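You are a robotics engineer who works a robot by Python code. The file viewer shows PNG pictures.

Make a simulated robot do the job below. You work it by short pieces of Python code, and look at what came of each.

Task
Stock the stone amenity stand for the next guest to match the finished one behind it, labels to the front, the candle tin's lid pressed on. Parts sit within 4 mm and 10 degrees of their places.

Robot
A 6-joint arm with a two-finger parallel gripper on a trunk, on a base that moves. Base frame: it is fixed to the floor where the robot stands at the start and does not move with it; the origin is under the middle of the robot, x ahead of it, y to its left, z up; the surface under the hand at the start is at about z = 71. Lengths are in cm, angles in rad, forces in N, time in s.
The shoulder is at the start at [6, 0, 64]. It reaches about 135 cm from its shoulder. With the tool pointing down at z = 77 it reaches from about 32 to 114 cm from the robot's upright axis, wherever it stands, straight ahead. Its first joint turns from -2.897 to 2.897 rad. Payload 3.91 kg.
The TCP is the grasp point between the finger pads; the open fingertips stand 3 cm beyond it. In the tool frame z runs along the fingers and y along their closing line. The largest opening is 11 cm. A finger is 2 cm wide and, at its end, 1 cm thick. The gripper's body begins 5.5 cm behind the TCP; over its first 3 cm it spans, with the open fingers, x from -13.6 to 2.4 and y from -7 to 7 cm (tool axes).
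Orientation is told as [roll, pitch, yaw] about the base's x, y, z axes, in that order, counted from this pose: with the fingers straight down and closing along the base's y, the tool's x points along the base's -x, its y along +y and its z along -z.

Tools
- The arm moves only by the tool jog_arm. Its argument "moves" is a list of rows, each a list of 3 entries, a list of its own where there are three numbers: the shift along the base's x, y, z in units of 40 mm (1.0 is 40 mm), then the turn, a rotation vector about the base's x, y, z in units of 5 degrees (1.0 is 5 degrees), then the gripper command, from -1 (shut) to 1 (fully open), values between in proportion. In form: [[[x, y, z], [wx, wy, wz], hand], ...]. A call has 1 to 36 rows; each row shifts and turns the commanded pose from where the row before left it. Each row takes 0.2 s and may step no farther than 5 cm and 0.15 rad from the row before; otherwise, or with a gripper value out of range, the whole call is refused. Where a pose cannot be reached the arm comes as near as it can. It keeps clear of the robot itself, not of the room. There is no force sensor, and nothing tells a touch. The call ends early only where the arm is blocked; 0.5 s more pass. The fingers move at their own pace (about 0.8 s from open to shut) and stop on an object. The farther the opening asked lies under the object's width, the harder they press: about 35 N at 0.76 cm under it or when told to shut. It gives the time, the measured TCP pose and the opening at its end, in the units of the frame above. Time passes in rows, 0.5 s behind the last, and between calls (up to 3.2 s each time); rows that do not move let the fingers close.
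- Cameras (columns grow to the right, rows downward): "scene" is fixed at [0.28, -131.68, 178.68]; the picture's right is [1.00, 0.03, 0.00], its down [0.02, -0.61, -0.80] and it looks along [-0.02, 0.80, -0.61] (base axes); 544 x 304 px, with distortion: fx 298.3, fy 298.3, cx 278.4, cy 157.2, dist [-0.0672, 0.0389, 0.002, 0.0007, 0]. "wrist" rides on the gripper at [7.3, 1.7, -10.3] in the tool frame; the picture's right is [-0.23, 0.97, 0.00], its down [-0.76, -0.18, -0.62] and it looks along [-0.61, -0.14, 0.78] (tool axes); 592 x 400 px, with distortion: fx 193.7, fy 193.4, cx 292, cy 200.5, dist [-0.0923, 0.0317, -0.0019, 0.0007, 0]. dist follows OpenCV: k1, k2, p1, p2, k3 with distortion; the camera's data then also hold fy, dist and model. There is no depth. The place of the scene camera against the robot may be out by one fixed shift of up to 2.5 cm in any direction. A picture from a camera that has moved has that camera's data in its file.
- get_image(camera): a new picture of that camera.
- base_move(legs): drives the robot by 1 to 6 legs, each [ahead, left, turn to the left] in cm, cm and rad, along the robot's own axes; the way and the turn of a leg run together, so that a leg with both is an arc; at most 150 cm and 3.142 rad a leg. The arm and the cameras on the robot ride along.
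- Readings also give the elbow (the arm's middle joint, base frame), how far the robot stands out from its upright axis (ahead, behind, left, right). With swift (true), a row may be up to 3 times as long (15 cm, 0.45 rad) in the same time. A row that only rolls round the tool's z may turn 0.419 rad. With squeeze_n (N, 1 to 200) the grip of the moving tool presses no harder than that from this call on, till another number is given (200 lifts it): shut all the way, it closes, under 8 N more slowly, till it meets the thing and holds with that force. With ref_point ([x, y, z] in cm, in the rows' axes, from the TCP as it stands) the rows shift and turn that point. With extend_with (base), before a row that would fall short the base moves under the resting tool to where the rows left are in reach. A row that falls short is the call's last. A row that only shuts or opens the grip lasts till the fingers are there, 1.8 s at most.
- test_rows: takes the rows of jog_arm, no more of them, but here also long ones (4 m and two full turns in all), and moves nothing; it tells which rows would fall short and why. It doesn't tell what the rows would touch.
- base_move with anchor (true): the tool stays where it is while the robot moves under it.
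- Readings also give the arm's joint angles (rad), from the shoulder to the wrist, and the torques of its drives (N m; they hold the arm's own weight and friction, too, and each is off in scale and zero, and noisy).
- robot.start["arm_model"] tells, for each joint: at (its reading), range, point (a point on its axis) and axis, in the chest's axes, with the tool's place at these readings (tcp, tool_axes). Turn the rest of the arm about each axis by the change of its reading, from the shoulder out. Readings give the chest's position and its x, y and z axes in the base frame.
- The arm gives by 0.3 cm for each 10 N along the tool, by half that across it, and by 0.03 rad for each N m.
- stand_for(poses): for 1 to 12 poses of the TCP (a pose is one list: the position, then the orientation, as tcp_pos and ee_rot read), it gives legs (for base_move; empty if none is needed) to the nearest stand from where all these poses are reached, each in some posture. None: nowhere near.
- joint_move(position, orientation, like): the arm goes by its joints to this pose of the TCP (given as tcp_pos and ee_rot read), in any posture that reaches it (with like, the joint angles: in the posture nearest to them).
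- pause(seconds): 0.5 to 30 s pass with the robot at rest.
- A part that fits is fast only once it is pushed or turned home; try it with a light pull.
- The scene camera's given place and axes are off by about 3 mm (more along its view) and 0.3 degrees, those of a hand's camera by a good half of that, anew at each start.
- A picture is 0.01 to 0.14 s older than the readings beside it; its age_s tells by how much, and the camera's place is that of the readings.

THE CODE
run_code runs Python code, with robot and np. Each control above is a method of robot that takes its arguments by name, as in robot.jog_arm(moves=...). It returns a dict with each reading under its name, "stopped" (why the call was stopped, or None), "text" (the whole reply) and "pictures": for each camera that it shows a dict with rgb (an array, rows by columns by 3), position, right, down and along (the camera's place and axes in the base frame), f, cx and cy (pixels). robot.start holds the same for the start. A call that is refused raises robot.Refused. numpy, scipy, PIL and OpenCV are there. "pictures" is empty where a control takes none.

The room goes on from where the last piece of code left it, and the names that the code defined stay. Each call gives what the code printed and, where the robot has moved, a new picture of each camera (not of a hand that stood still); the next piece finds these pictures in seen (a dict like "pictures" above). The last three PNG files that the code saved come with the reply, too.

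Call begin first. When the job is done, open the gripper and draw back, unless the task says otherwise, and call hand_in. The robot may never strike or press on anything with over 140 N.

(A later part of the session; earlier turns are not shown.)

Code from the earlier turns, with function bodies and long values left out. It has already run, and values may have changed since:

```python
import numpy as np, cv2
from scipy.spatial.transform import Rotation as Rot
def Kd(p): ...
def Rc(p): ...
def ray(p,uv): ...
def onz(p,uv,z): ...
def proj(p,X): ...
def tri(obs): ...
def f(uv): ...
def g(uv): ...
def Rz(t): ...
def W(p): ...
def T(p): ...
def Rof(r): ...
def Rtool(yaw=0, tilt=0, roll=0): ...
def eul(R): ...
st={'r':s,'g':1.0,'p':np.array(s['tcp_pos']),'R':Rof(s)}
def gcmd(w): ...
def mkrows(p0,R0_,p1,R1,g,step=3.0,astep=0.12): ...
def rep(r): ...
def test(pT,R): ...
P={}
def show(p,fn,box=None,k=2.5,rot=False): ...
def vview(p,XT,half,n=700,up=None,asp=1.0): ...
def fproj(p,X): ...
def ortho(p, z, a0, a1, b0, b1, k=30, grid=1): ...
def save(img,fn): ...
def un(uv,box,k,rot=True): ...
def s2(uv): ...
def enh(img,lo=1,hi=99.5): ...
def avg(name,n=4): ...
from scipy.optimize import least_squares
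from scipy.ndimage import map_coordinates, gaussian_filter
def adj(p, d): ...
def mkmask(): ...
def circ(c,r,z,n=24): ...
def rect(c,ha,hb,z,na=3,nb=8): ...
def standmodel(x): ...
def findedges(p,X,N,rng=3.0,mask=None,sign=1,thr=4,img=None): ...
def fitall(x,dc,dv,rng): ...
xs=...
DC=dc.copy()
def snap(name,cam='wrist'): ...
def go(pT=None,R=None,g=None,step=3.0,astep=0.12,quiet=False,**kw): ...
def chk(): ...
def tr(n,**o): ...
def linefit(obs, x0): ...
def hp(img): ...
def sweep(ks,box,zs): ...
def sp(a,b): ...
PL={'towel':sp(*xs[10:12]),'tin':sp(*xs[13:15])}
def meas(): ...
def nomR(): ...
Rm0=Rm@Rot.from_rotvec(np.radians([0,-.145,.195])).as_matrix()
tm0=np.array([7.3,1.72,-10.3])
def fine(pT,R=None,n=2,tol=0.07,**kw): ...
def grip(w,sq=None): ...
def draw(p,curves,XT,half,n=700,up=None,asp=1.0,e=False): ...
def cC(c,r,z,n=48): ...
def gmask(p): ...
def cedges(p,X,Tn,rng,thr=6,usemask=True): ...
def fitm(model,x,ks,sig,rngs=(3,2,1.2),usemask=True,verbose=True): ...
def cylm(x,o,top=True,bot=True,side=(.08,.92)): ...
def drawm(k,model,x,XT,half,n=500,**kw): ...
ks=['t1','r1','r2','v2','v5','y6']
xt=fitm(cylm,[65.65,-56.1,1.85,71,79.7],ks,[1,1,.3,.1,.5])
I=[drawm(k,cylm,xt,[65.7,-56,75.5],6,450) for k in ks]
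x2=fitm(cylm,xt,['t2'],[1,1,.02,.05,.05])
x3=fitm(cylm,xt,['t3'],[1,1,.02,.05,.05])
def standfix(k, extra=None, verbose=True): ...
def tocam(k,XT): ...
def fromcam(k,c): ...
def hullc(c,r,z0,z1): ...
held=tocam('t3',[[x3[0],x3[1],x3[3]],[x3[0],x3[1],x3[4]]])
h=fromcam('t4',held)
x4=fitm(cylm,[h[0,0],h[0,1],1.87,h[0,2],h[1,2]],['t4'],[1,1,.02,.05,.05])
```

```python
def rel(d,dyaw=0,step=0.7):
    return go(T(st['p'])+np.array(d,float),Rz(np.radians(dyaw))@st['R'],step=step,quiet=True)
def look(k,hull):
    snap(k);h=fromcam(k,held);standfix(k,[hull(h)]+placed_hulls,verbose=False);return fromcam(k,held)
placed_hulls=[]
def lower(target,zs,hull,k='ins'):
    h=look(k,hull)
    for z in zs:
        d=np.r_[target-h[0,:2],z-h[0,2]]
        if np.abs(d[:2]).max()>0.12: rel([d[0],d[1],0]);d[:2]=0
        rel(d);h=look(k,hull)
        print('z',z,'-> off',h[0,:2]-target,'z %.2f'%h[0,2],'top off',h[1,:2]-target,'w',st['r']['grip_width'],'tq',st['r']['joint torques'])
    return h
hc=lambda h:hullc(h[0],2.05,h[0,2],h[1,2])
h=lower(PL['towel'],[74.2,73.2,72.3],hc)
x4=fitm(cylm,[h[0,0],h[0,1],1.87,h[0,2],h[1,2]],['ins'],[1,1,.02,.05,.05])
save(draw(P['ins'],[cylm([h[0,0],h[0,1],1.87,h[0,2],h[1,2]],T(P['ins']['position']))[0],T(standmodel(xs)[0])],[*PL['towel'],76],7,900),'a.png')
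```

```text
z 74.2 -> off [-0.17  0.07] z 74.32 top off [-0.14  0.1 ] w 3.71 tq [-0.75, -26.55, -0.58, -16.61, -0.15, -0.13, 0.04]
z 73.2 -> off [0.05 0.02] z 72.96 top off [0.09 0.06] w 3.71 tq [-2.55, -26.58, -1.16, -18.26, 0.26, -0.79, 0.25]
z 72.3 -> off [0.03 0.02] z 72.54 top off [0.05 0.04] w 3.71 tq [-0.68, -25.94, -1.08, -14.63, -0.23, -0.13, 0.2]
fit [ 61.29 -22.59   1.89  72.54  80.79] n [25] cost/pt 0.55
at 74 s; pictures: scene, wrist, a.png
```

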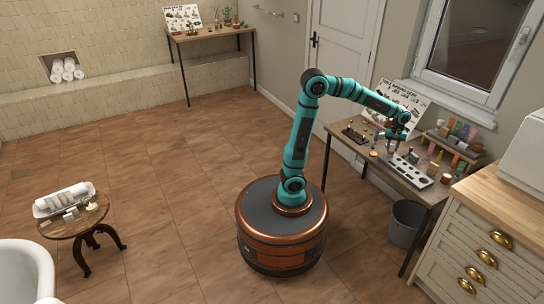

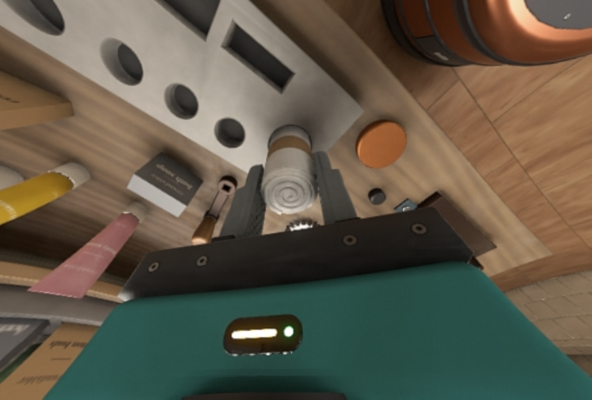

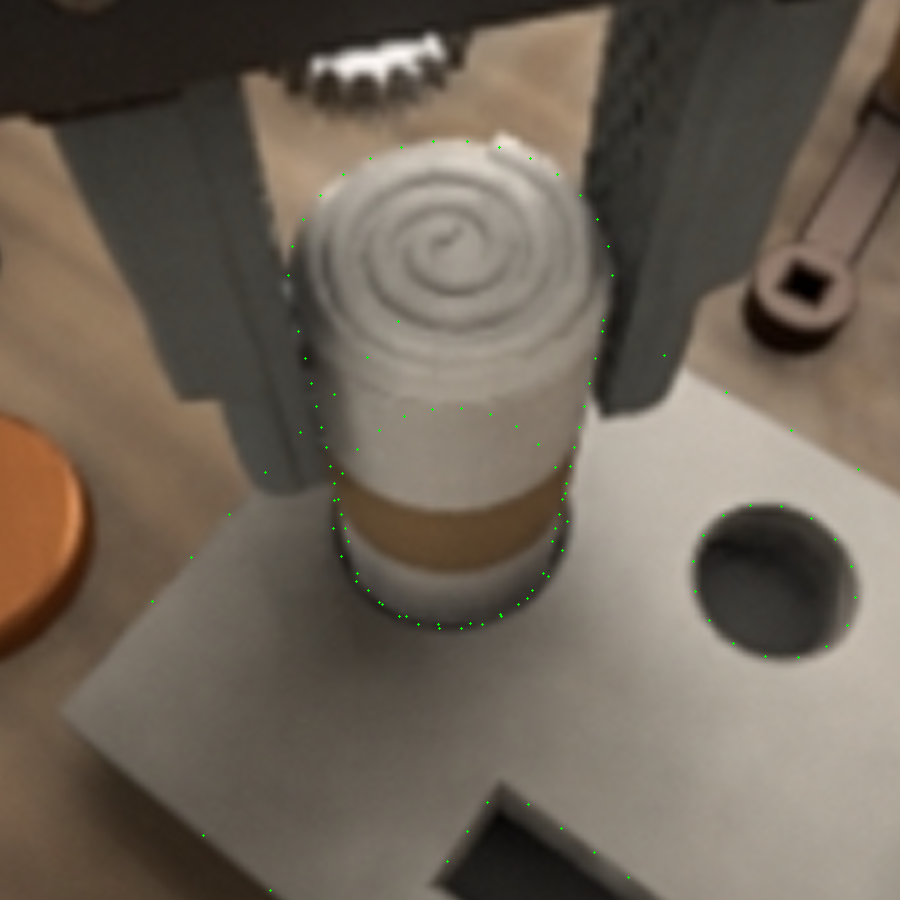

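```python
rel([0,0,-.15]);h=look('ins',hc);print(h,st['r']['joint torques'])
grip(6.0)
snap('t5');standfix('t5',[hc(h)]);x5=fitm(cylm,[h[0,0],h[0,1],1.87,h[0,2],h[1,2]],['t5'],[1,1,.02,.05,.3])
rel([0,0,8],step=2)
snap('t6');standfix('t6',[hc(h)]);x5=fitm(cylm,x5,['t5','t6'],[1,1,.02,.05,.3])
placed_hulls.append(hullc(PL['towel'],2.0,72,81))
save(drawm('t6',cylm,x5,[*PL['towel'],76],7,700),'a.png')
ks=['v2','v4','r1','r2','t1']
xtin=fitm(cylm,[73.35,-52.9,2.35,71.1,76.1],ks,[1,1,.3,.2,.5])
I=[drawm(k,cylm,xtin,[73.35,-52.9,74],5,450) for k in ks+['w2']]
save(np.vstack([np.hstack(I[:3]),np.hstack(I[3:])]),'b.png')
```

```text
[[ 61.3  -22.59  72.48]
 [ 61.29 -22.56  80.72]] [-1.82, -22.67, -1.13, -13.88, -0.12, -0.37, 0.09]
t 75.6 tcpT [ 61.3  -22.67  80.26] err [-0.13  0.12 -0.14] rerr [-0.04  0.04 -0.01] w 6.01 stop None
standfix [-0.08  0.07  0.06  0.07  0.04  0.14] n 93 cost/pt 0.47
fit [ 61.3  -22.59   1.9   72.5   80.56] n [46] cost/pt 0.53
standfix [-0.01  0.01  0.02  0.05 -0.01  0.08] n 130 cost/pt 0.27
fit [ 61.31 -22.59   1.92  72.51  80.53] n [46, 43] cost/pt 0.48
fit [ 73.38 -52.83   2.29  71.08  75.59] n [40, 45, 42, 45, 42] cost/pt 0.49
at 77 s; pictures: scene, wrist, a.png, b.png
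```

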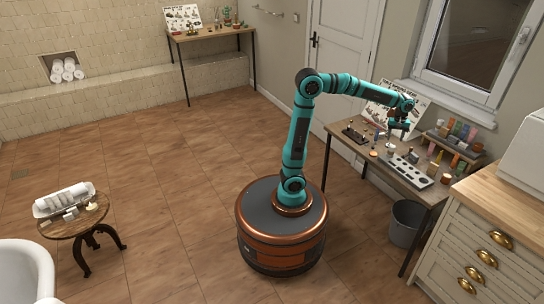

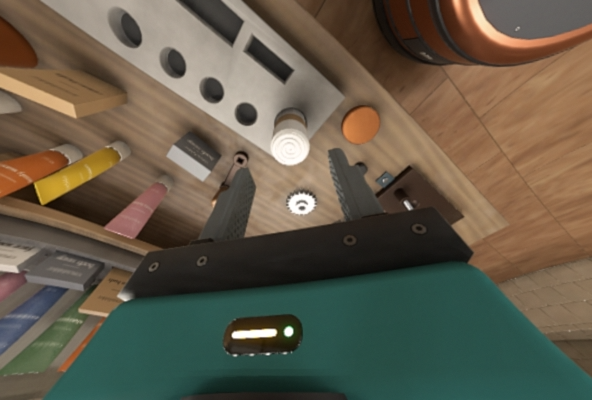

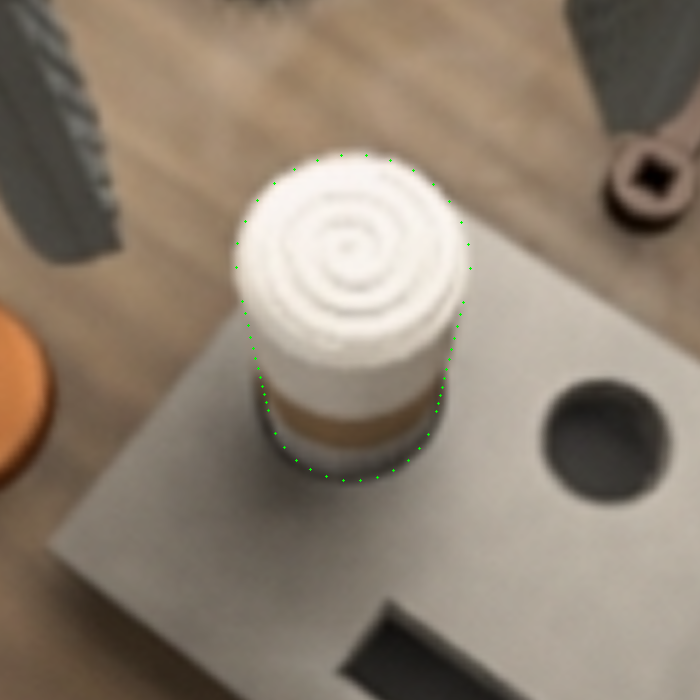

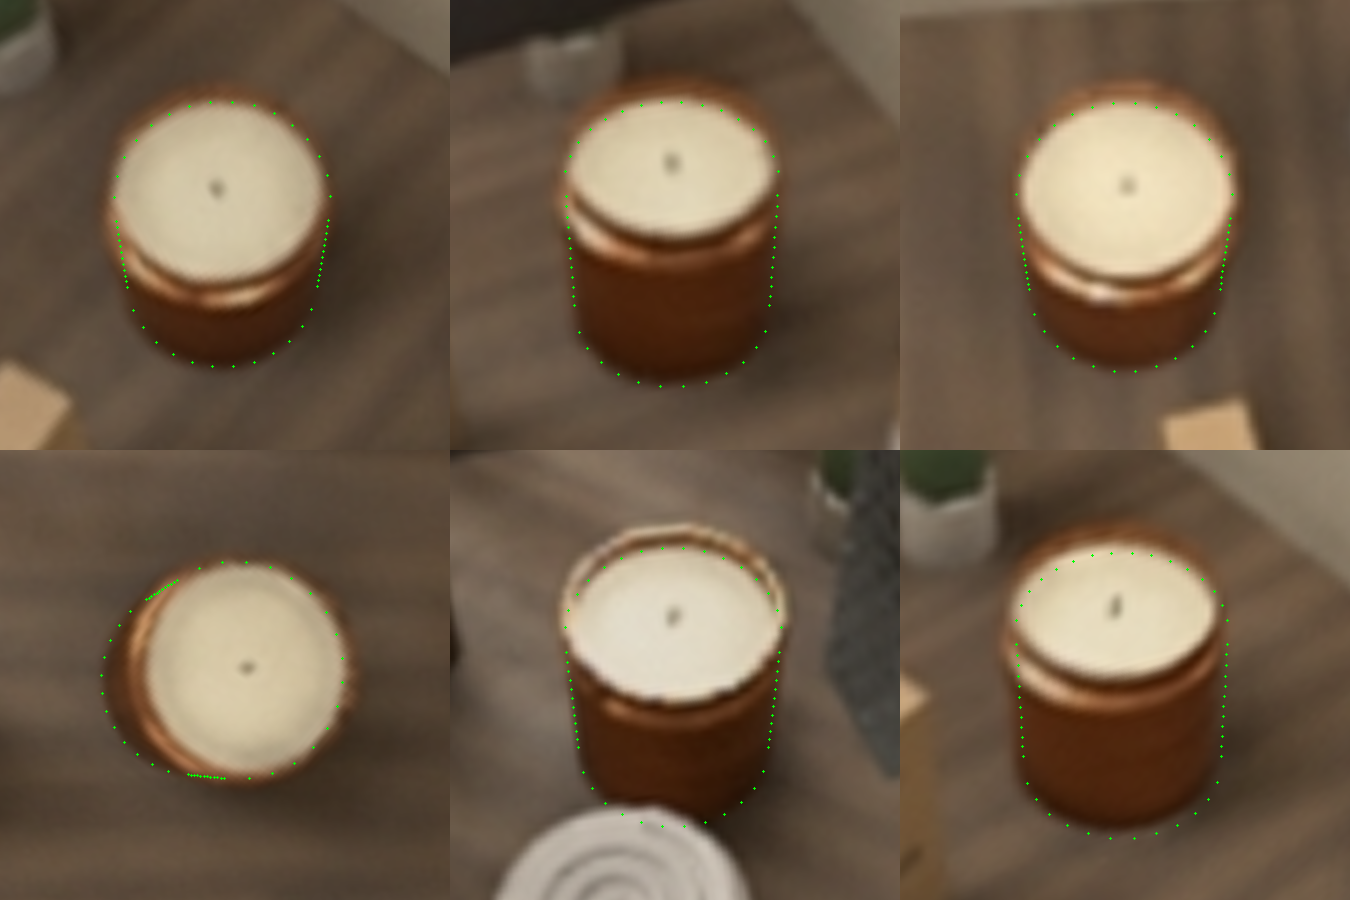

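```python
go([64,-40,92],Rtool(90,0),g=gcmd(6.6),quiet=True)
go([73.38,-52.83,90],Rtool(130,0),quiet=True)
fine([73.38,-52.83,83],step=2)
print(st['r']['joint angles'])
snap('c1')
def tinm(x,o):
    X,Tn=cylm([x[0],x[1],x[2],x[3],x[3]+3.6],o,top=False)
    d=o[:2]-x[:2];ph=np.arctan2(d[1],d[0]);t=ph+np.pi+np.linspace(-1.1,1.1,14)
    return np.vstack([X,np.c_[x[0]+x[5]*np.cos(t),x[1]+x[5]*np.sin(t),np.full(len(t),x[4])]]),np.vstack([Tn,np.c_[-np.sin(t),np.cos(t),0*t]])
ks=['v2','v4','r1','r2','t1','c1']
xtin=fitm(tinm,[73.38,-52.83,2.3,71.1,75.65,2.2],ks,[1,1,.3,.2,.5,.3])
save(np.hstack([drawm('c1',tinm,xtin,[73.35,-52.9,74],5,700),ortho(P['c1'],83.3,76,86,-58,-46,k=70)]),'a.png')
show(snap('s','scene'),'c.png',box=(370,70,510,200),k=7)
```

```text
t 83.4 at [ 73.4  -52.94  82.94] err [ 0.02 -0.11 -0.06] rerr [-0.06 -0.19 -0.04] w 6.58 it 2
[0.101, 0.454, 0.0, 1.408, 0.002, 1.271, -2.902]
fit [ 73.4  -52.85   2.33  71.11  75.66   2.23] n [39, 45, 39, 44, 45, 14] cost/pt 0.38
at 83 s; pictures: scene, wrist, a.png, c.png
```

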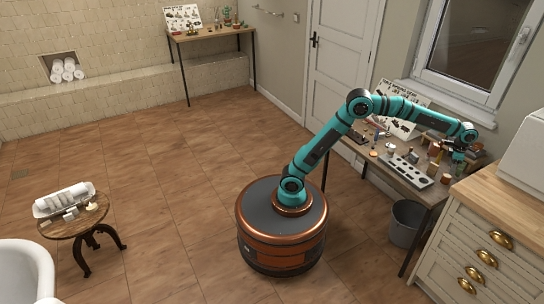

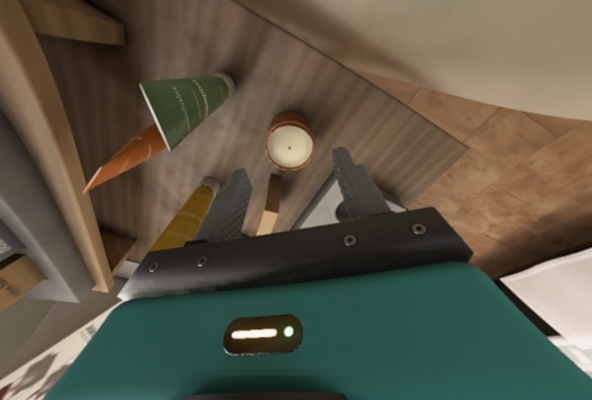

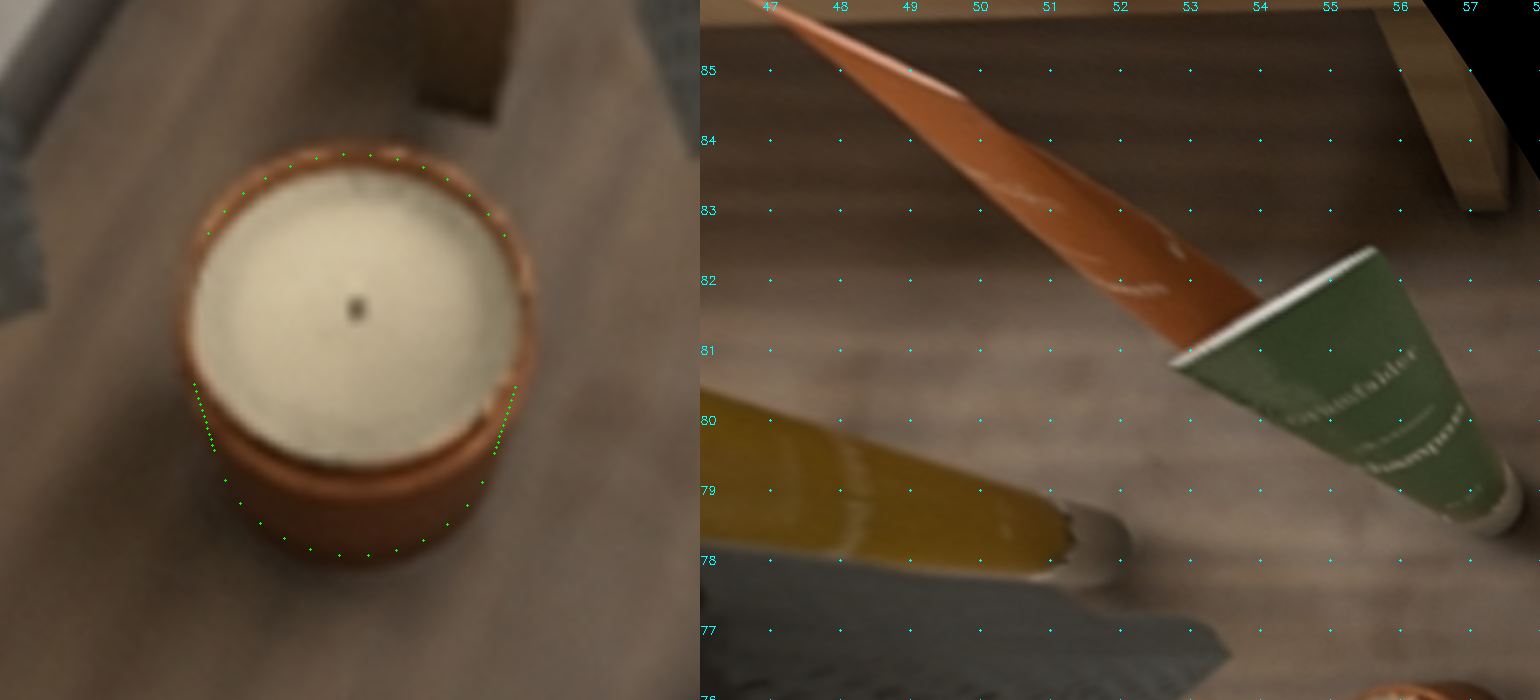

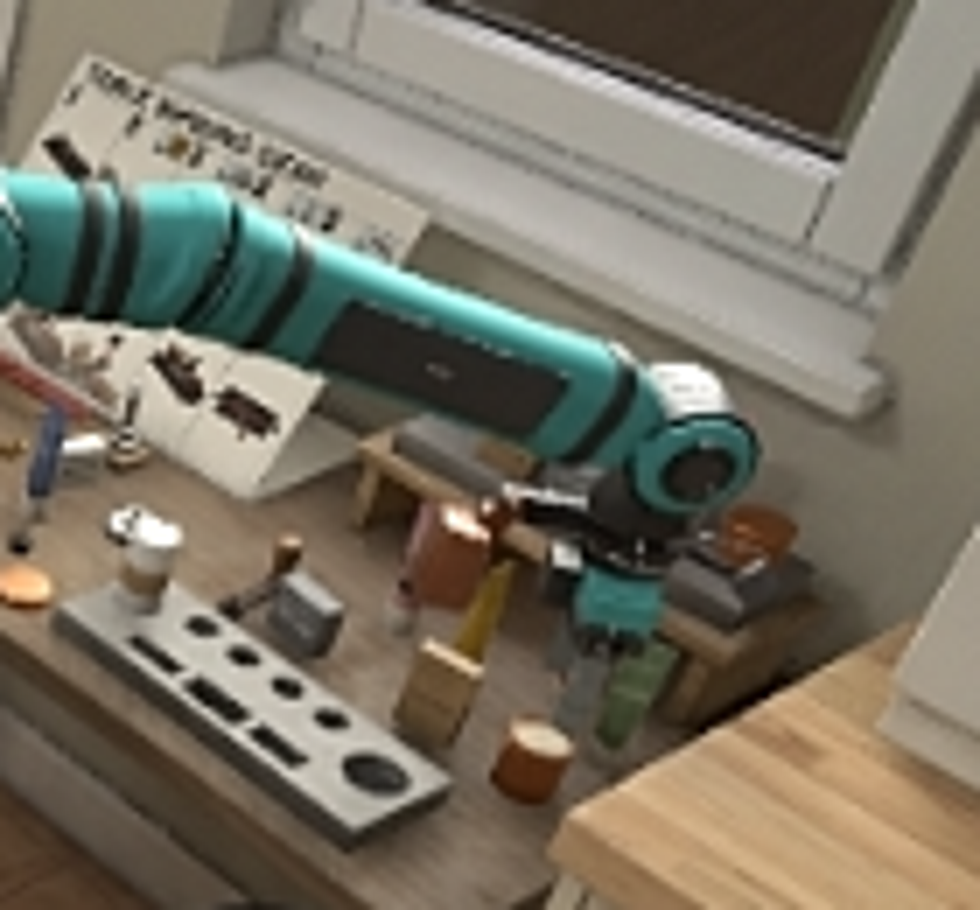

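```python
go([73.42,-52.88,79.5],step=1.2,quiet=True)
fine([73.42,-52.88,77.0],step=1.0)
snap('c2');x2=fitm(tinm,xtin,['c2'],[1,1,.02,.05,.2,.1])
grip(0,12)
snap('c3');x3=fitm(tinm,x2,['c3'],[1,1,.02,.05,.05,.05])
print(T(meas()[0]))
save(np.hstack([drawm('c2',tinm,x2,[73.4,-52.9,74.5],5,700),drawm('c3',tinm,x3,[73.4,-52.9,74.5],5,700)]),'a.png')
```

```text
t 87.1 at [ 73.43 -52.89  76.94] err [ 0.01 -0.01 -0.06] rerr [0.12 0.28 0.06] w 6.58 it 2
fit [ 73.51 -52.92   2.34  71.12  75.68   2.17] n [42] cost/pt 0.24
t 89.3 tcpT [ 73.32 -53.04  76.95] err [-0.1  -0.16 -0.05] rerr [ 0.32 -0.03  0.09] w 4.73 stop None
fit [ 73.5  -52.82   2.35  71.12  75.7    2.2 ] n [33] cost/pt 0.24
[ 73.38 -52.87  76.99]
at 89 s; pictures: scene, wrist, a.png
```

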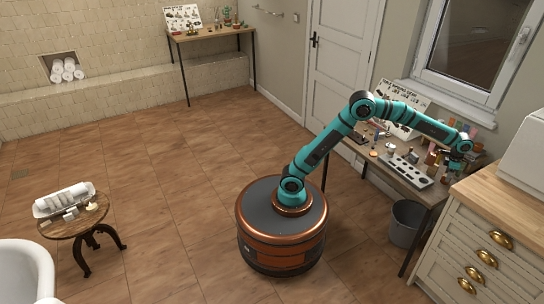

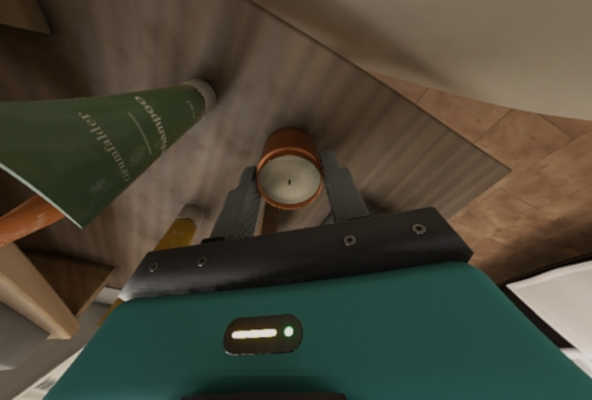

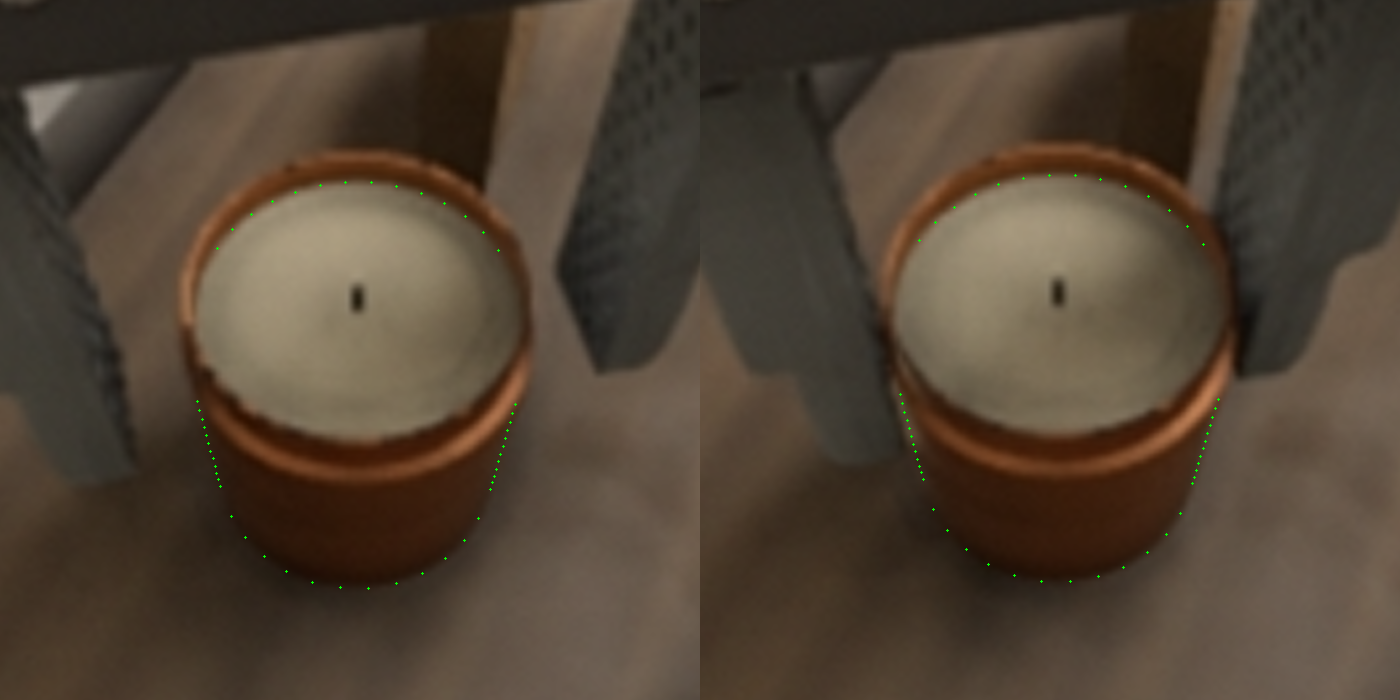

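```python
held=tocam('c3',[[x3[0],x3[1],x3[3]],[x3[0],x3[1],x3[4]]])
rel([0,0,1.5]);rel([0,0,7.5],step=2)
go([*PL['tin'],85],Rtool(100,0),step=2,quiet=True)
fine([*PL['tin'],80.3],step=1.5)
hc=lambda h:hullc(h[0],2.55,h[0,2],h[1,2]+.6)
h=look('c4',hc);print(h,PL['tin'])
x4=fitm(tinm,[h[0,0],h[0,1],x3[2],h[0,2],h[1,2],x3[5]],['c4'],[1,1,.02,.05,.05,.02])
if np.abs(x4[:2]-h[0,:2]).max()<0.12:
    h=lower(PL['tin'],[73.95,73.1,72.15],hc)
    save(draw(P['ins'],[tinm(np.array([h[0,0],h[0,1],x3[2],h[0,2],h[1,2],x3[5]]),T(P['ins']['position']))[0],T(standmodel(xs)[0])],[*PL['tin'],75],6,900),'a.png')
```

```text
t 96.3 at [ 61.16 -47.85  80.32] err [-0.04 -0.02  0.02] rerr [ 0.2  -0.01  0.07] w 4.73 it 1
[[ 61.26 -47.82  74.49]
 [ 61.26 -47.82  79.06]] [ 61.2  -47.82]
fit [ 61.23 -47.83   2.37  74.5   79.07   2.2 ] n [36] cost/pt 0.19
z 73.95 -> off [0.1 0.1] z 74.00 top off [0.11 0.1 ] w 4.73 tq [-1.5, -38.61, -1.29, -17.3, -0.11, -0.11, 0.1]
z 73.1 -> off [-0.04 -0.02] z 73.43 top off [-0.04 -0.01] w 4.77 tq [0.51, -33.07, -0.75, -12.32, -0.43, 1.15, 0.09]
z 72.15 -> off [0. 0.] z 72.20 top off [-0.02  0.01] w 4.77 tq [-1.11, -33.87, -1.76, -12.21, -0.37, 1.07, 0.12]
at 98 s; pictures: scene, wrist, a.png
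```

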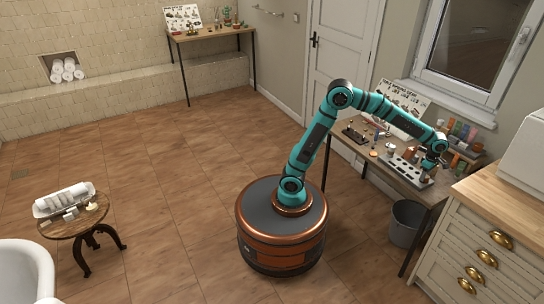

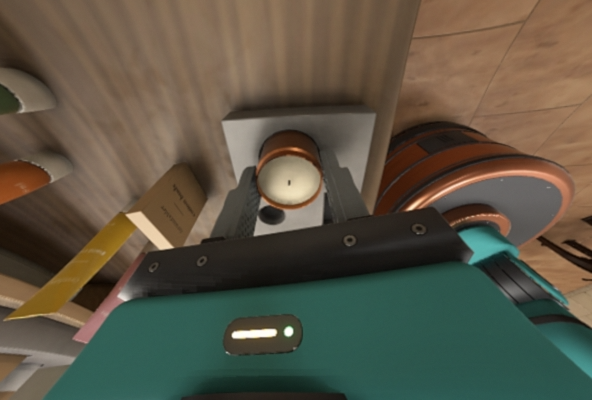

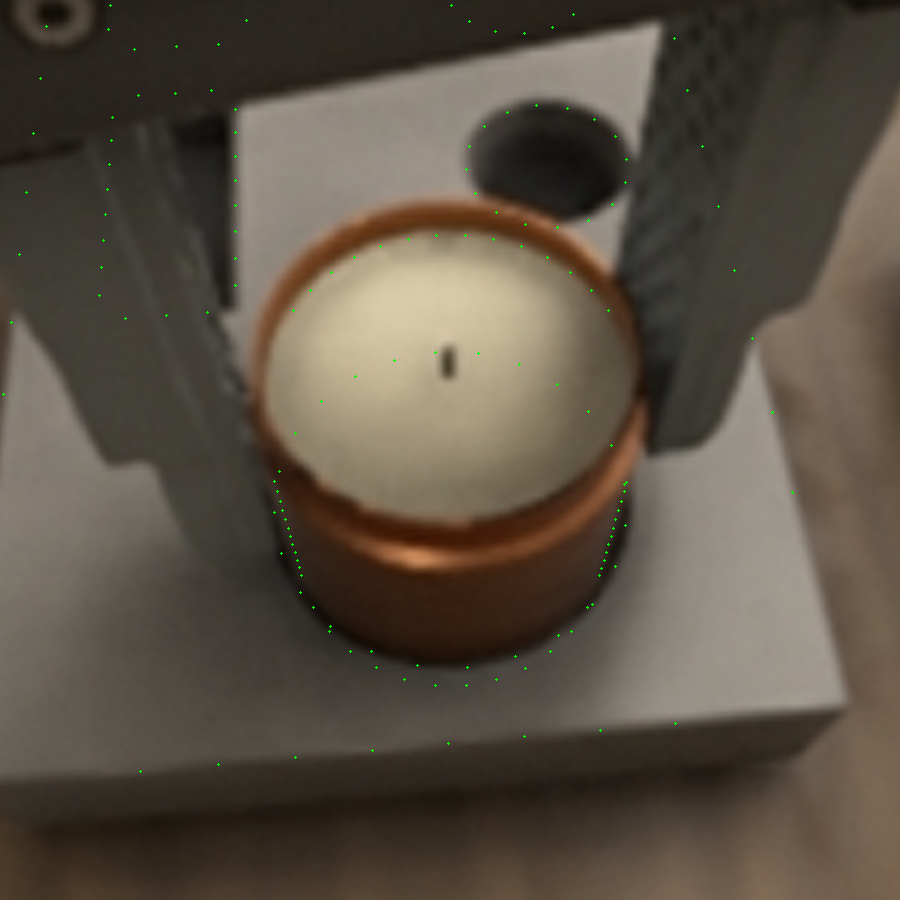

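```python
grip(6.6);print(st['r']['joint torques'])
snap('c5');standfix('c5',[hc(h)]+placed_hulls)
rel([0,0,6],step=2)
snap('c6');standfix('c6',[hc(h)]+placed_hulls)
go([61,-44,86],Rtool(20,0),quiet=True)
snap('c7');standfix('c7',[hc(h)]+placed_hulls)
def tinm2(x,o):
    X,Tn=tinm(x,o);return np.delete(X,np.s_[24:36],0),np.delete(Tn,np.s_[24:36],0)
x5=fitm(tinm2,[*PL['tin'],2.35,72.15,76.7,2.18],['c5','c6','c7'],[1,1,.02,.05,.5,.02])
save(np.hstack([drawm(k,tinm2,x5,[*PL['tin'],75],5,500) for k in['c5','c6','c7']]),'a.png')
```

```text
t 99.4 tcpT [ 60.98 -47.75  77.62] err [-0.1   0.15  0.04] rerr [-0.06  0.34 -0.05] w 6.65 stop None
[-0.63, -39.54, -0.77, -17.03, -0.15, 0.11, 0.14]
standfix [-0.12 -0.02  0.   -0.05 -0.06  0.08] n 19 cost/pt 0.53
standfix [ 0.01 -0.07 -0.01 -0.14  0.04  0.14] n 68 cost/pt 0.33
standfix [ 0.02  0.11 -0.02  0.02 -0.04 -0.03] n 150 cost/pt 0.18
fit [ 61.25 -47.75   2.47  72.15  76.75   2.18] n [36, 33, 31] cost/pt 0.85
at 104 s; pictures: scene, wrist, a.png
```

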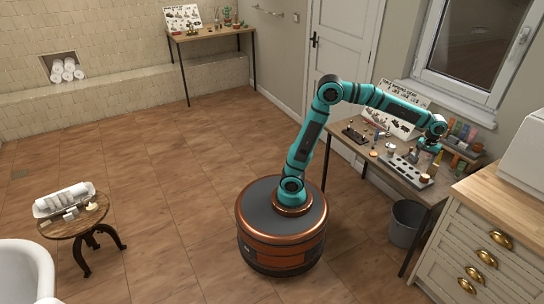

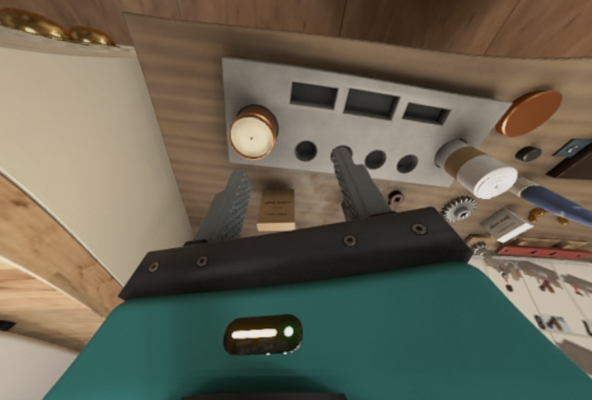

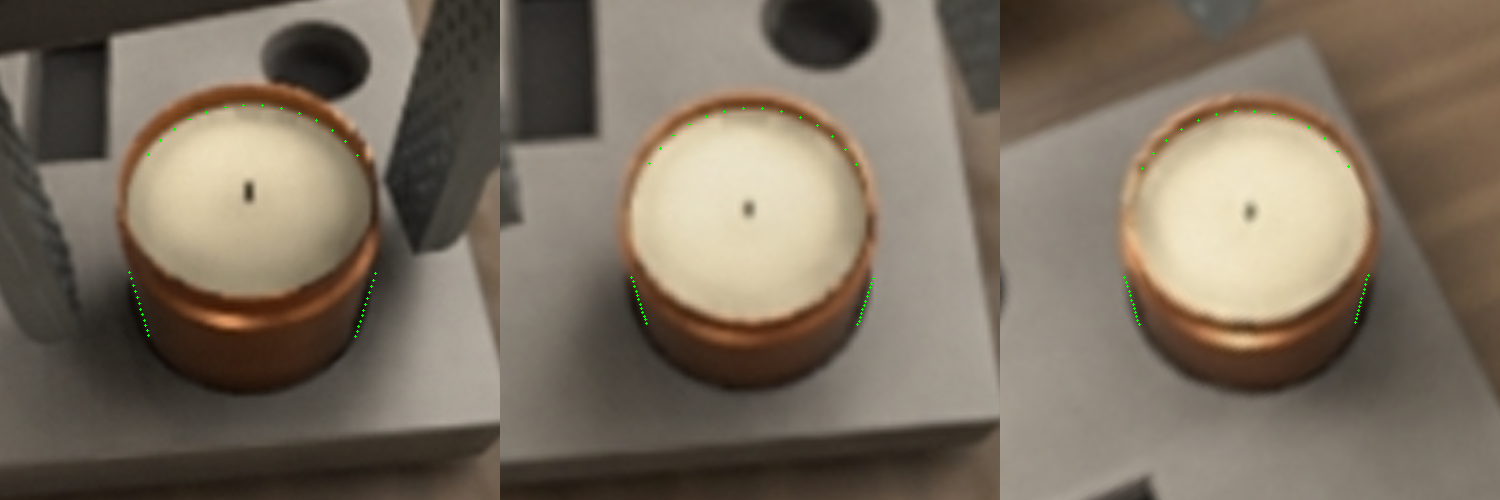

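```python
def totool(c): # camera-frame point -> tool frame with the calibrated mount
    dR=Rot.from_rotvec(np.radians(DC[3:])).as_matrix()
    return np.array(c)@(Rm0@dR.T)+tm0+DC[:3]
print('tin in tool',totool(held)); print('towel in tool',totool(tocam('t3',[[65.56,-56.12,71.37],[65.56,-56.12,79.61]])))
placed_hulls.append(hullc(PL['tin'],2.6,73,77.5))
tr('pin',l1=(400,594),l2=(598,864),l3=(512,440),v5=(112,656))
tr('knob',l1=(637,541),l2=(832,737),l3=(638,616),v5=(495,562))
go([58,-25,90],Rtool(80,0),g=gcmd(7),quiet=True)
go([55.95,-14.65,88],Rtool(110,0),quiet=True)
fine([55.95,-14.65,79],step=2)
snap('d1')
ks=['l1','v5','l3','l2','t6','t4','d1']
lidm=lambda x,o:cylm(x,o,side=(.3,.7))
xl=fitm(lidm,[55.95,-14.65,2.5,71.05,72.2],ks,[1,1,.3,.1,.5])
I=[drawm(k,lidm,xl,[55.95,-14.65,72],4,450) for k in ['l1','v5','c7','t6','t4','d1']]
save(np.vstack([np.hstack(I[:3]),np.hstack(I[3:])]),'b.png')
```

```text
tin in tool [[0.16 0.01 5.91]
 [0.14 0.01 1.33]]
towel in tool [[ 0.09  0.01  8.14]
 [ 0.08  0.02 -0.1 ]]
pin [59.28 -1.27 77.07] 5.0
knob [60.53 -9.38 71.93] 0.9
t 111.0 at [ 56.05 -14.67  78.99] err [ 0.1  -0.02 -0.01] rerr [ 0.21 -0.06 -0.01] w 7.05 it 2
fit [ 55.89 -14.64   2.42  70.89  72.26] n [46, 47, 45, 28, 49, 39, 48] cost/pt 0.63
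at 111 s; pictures: scene, wrist, b.png
```

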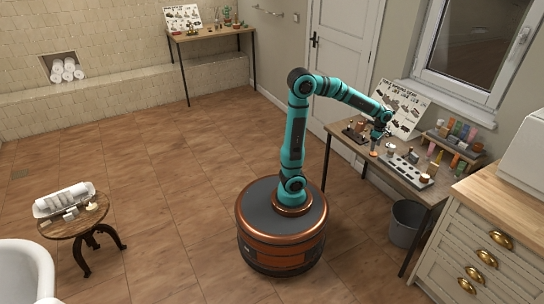

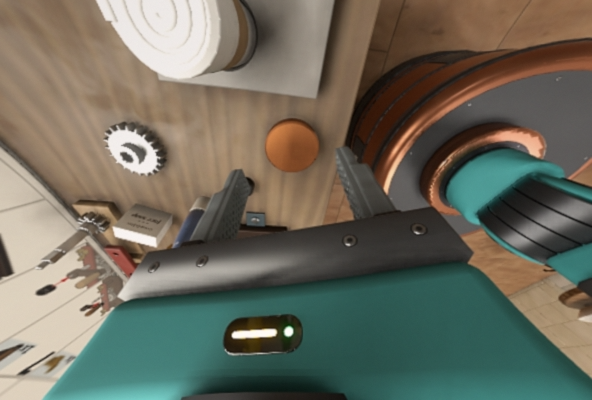

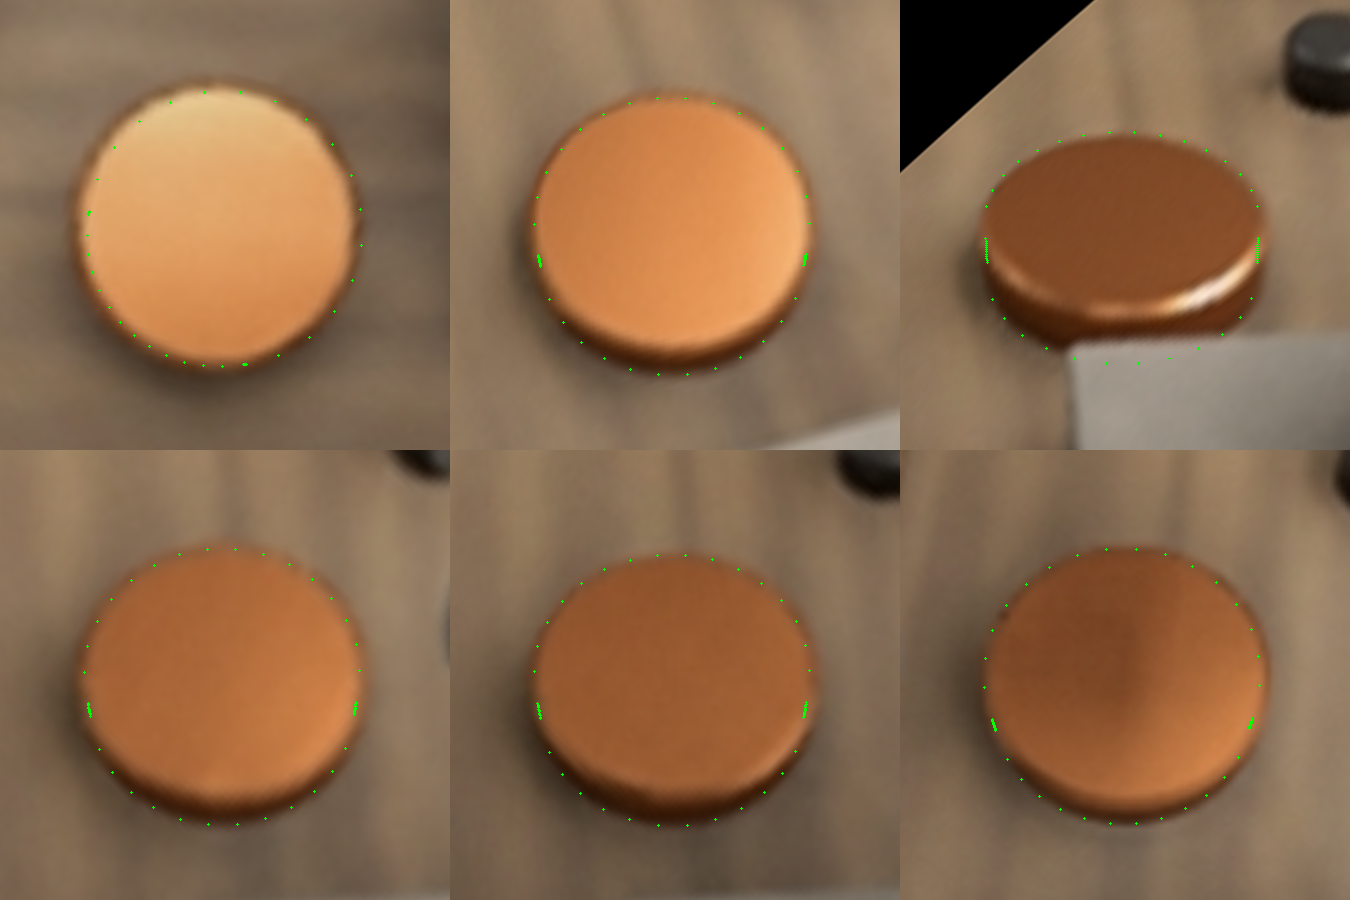

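```python
def setchroma(ks,kind='copper'):
    for k in ks:
        g=gaussian_filter(P[k]['rgb'].astype(float),(0.5,0.5,0))
        if kind=='copper':
            c=(g[...,0]-g[...,2])/(g[...,0]+g[...,2]+10)*200; P[k]['sm']=np.stack([c,0*c,0*c],-1)
        else: P[k]['sm']=g
ks=['l1','v5','l3','l2','t6','t4','d1']
setchroma(ks)
xl=fitm(lidm,[55.89,-14.64,2.5,71.0,72.26],ks,[1,1,.3,.1,.5])
for k in ks: fitm(lidm,xl,[k],[1,1,.02,.02,.02])
setchroma(ks,'rgb')
fine([55.88,-14.64,75.8],step=1.0)
snap('d2');setchroma(['d2']);x2=fitm(lidm,xl,['d2'],[1,1,.1,.03,.03])
print('in tool',totool(tocam('d2',[x2[0],x2[1],x2[4]])))
save(drawm('d2',lidm,x2,[55.95,-14.65,72],5,800),'a.png')
```

```text
fit [ 55.92 -14.53   2.64  71.37  71.8 ] n [52, 52, 29, 21, 52, 52, 51] cost/pt 0.33
fit [ 55.97 -14.53   2.66  71.37  71.8 ] n [52] cost/pt 0.13
fit [ 55.92 -14.51   2.63  71.37  71.8 ] n [52] cost/pt 0.08
fit [ 55.83 -14.63   2.61  71.37  71.8 ] n [45] cost/pt 0.28
fit [ 55.9  -14.72   2.63  71.37  71.8 ] n [30] cost/pt 0.16
fit [ 55.89 -14.52   2.65  71.37  71.8 ] n [52] cost/pt 0.07
fit [ 55.91 -14.55   2.64  71.38  71.79] n [52] cost/pt 0.15
fit [ 55.92 -14.52   2.63  71.37  71.79] n [51] cost/pt 0.20
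t 113.6 at [ 55.74 -14.51  75.71] err [-0.14  0.13 -0.09] rerr [-0.34 -0.11  0.01] w 7.05 it 2
fit [ 55.82 -14.51   2.65  71.37  71.8 ] n [51] cost/pt 0.24
in tool [ 0.06 -0.02  3.98]
at 114 s; pictures: scene, wrist, a.png
```

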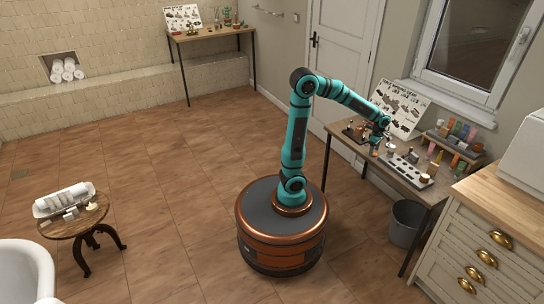

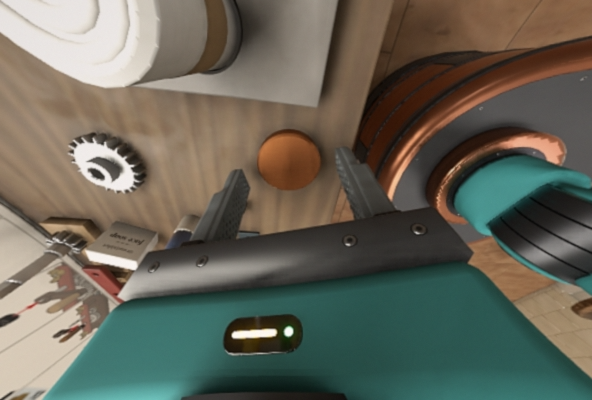

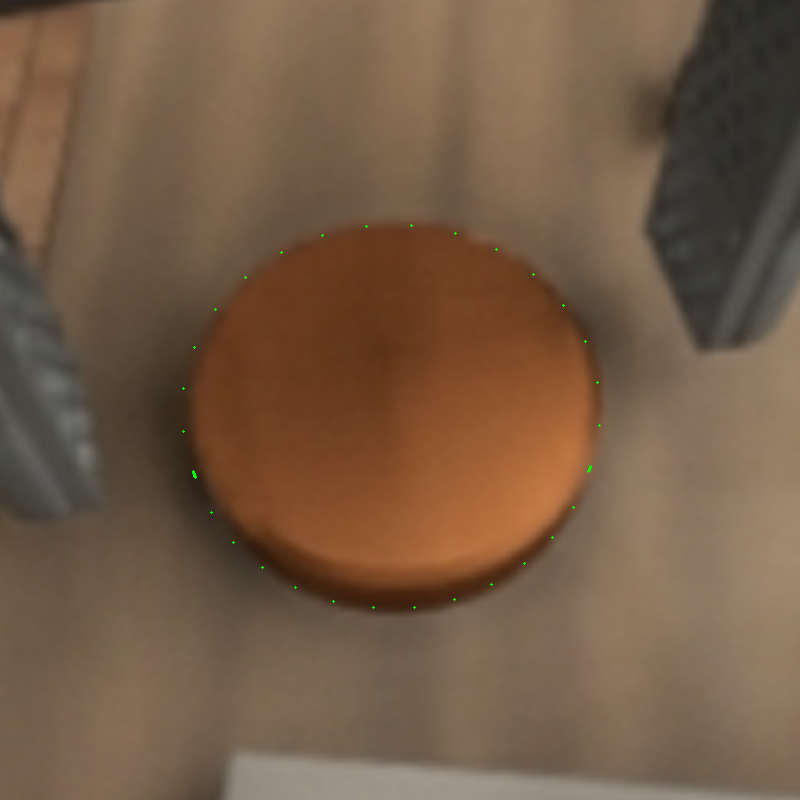

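```python
rel([0,0,-1.45],step=.5);print(T(meas()[0]),st['r']['joint torques'])
snap('d3');setchroma(['d3']);x2=fitm(lidm,x2,['d3'],[1,1,.05,.03,.03])
print('in tool',totool(tocam('d3',[x2[0],x2[1],71.6])))
grip(0,18)
snap('d4');setchroma(['d4']);x3=fitm(lidm,x2,['d4'],[1,1,.02,.03,.03])
print('in tool',totool(tocam('d4',[x3[0],x3[1],71.6])),T(meas()[0]))
held=tocam('d4',[[x3[0],x3[1],71.0],[x3[0],x3[1],72.2]])
rel([0,0,1.0],step=.5);rel([0,0,3],step=1.5)
snap('d5');setchroma(['d5']);h=fromcam('d5',held);print(h,st['r']['grip_width'])
x4=fitm(lidm,[h[0,0],h[0,1],2.64,h[0,2]+.37,h[1,2]-.4],['d5'],[1,1,.02,.03,.03])
save(np.hstack([drawm('d4',lidm,x3,[x3[0],x3[1],72],4,700),drawm('d5',lidm,x4,h[1]-[0,0,.2],4,700)]),'a.png')
```

```text
[ 55.63 -14.43  74.19] [-0.95, -21.37, -1.93, -15.44, 0.01, -0.05, 0.08]
fit [ 55.92 -14.54   2.57  71.36  71.8 ] n [44] cost/pt 0.37
in tool [ 0.23 -0.15  2.62]
t 116.5 tcpT [ 55.57 -14.46  74.17] err [-0.31  0.18 -0.18] rerr [-0.2   0.05 -0.03] w 5.09 stop None
fit [ 55.87 -14.66   2.62  71.34  71.85] n [31] cost/pt 0.53
in tool [0.27 0.01 2.7 ] [ 55.7  -14.43  74.23]
[[ 56.05 -14.75  74.88]
 [ 56.05 -14.75  76.08]] 5.09
fit [ 56.02 -14.75   2.64  75.24  75.7 ] n [32] cost/pt 0.39
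at 118 s; pictures: scene, wrist, a.png
```

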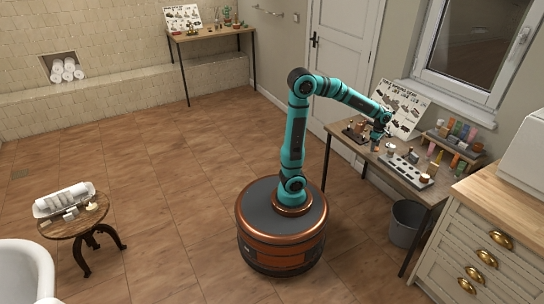

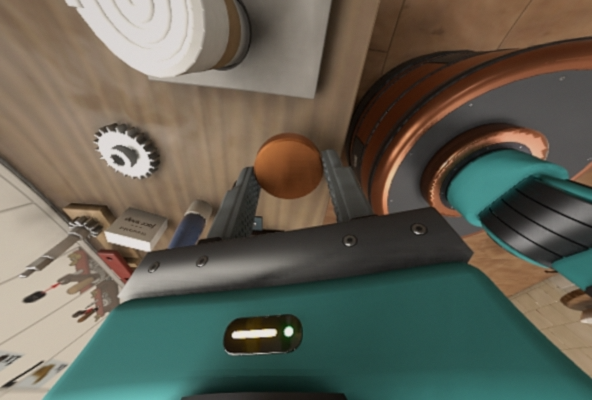

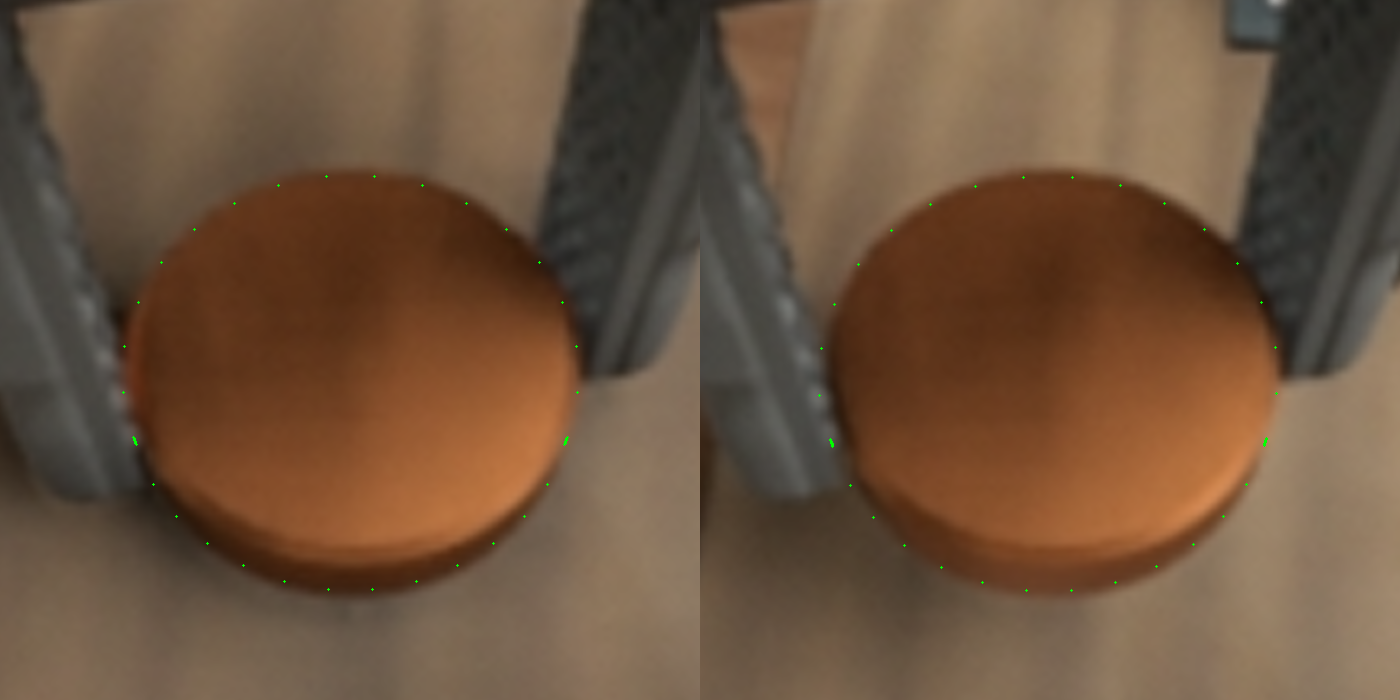

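```python
setchroma(['d5'],'rgb')
x4=fitm(lidm,[h[0,0],h[0,1],2.55,h[0,2],h[1,2]-.15],['d5'],[1,1,.003,.003,.3],usemask=True)
print(totool(tocam('d5',[[x4[0],x4[1],x4[3]],[x4[0],x4[1],x4[4]]])))
held_lid=tocam('d5',[[x4[0],x4[1],x4[3]],[x4[0],x4[1],x4[4]]])
go([56,-14.7,89],step=2.5,quiet=True)
go([66,-47.8,89],Rtool(0,0),step=2.5,quiet=True)
hl=lambda h:hullc(h[0],2.7,h[0,2],h[1,2])
held=held_lid
go([66.5,-47.8,83.5],quiet=True);look('e1',hl)
go([63,-42,83.5],quiet=True);look('e2',hl)
go([62,-53,83.5],quiet=True);look('e3',hl)
save(np.hstack([ortho(P[k],76.75,57.5,65,-51.5,-44,k=60) for k in ['e1','e2','e3']]),'a.png')
save(np.hstack([ortho(P[k],76.75,57.5,65,-51.5,-44,k=60) for k in ['c5','c6','c7']]),'b.png')
```

```text
fit [ 56.1  -14.78   2.55  74.88  76.  ] n [32] cost/pt 0.14
[[ 0.32 -0.03  3.3 ]
 [ 0.32 -0.02  2.19]]
at 128 s; pictures: scene, wrist, a.png, b.png
```

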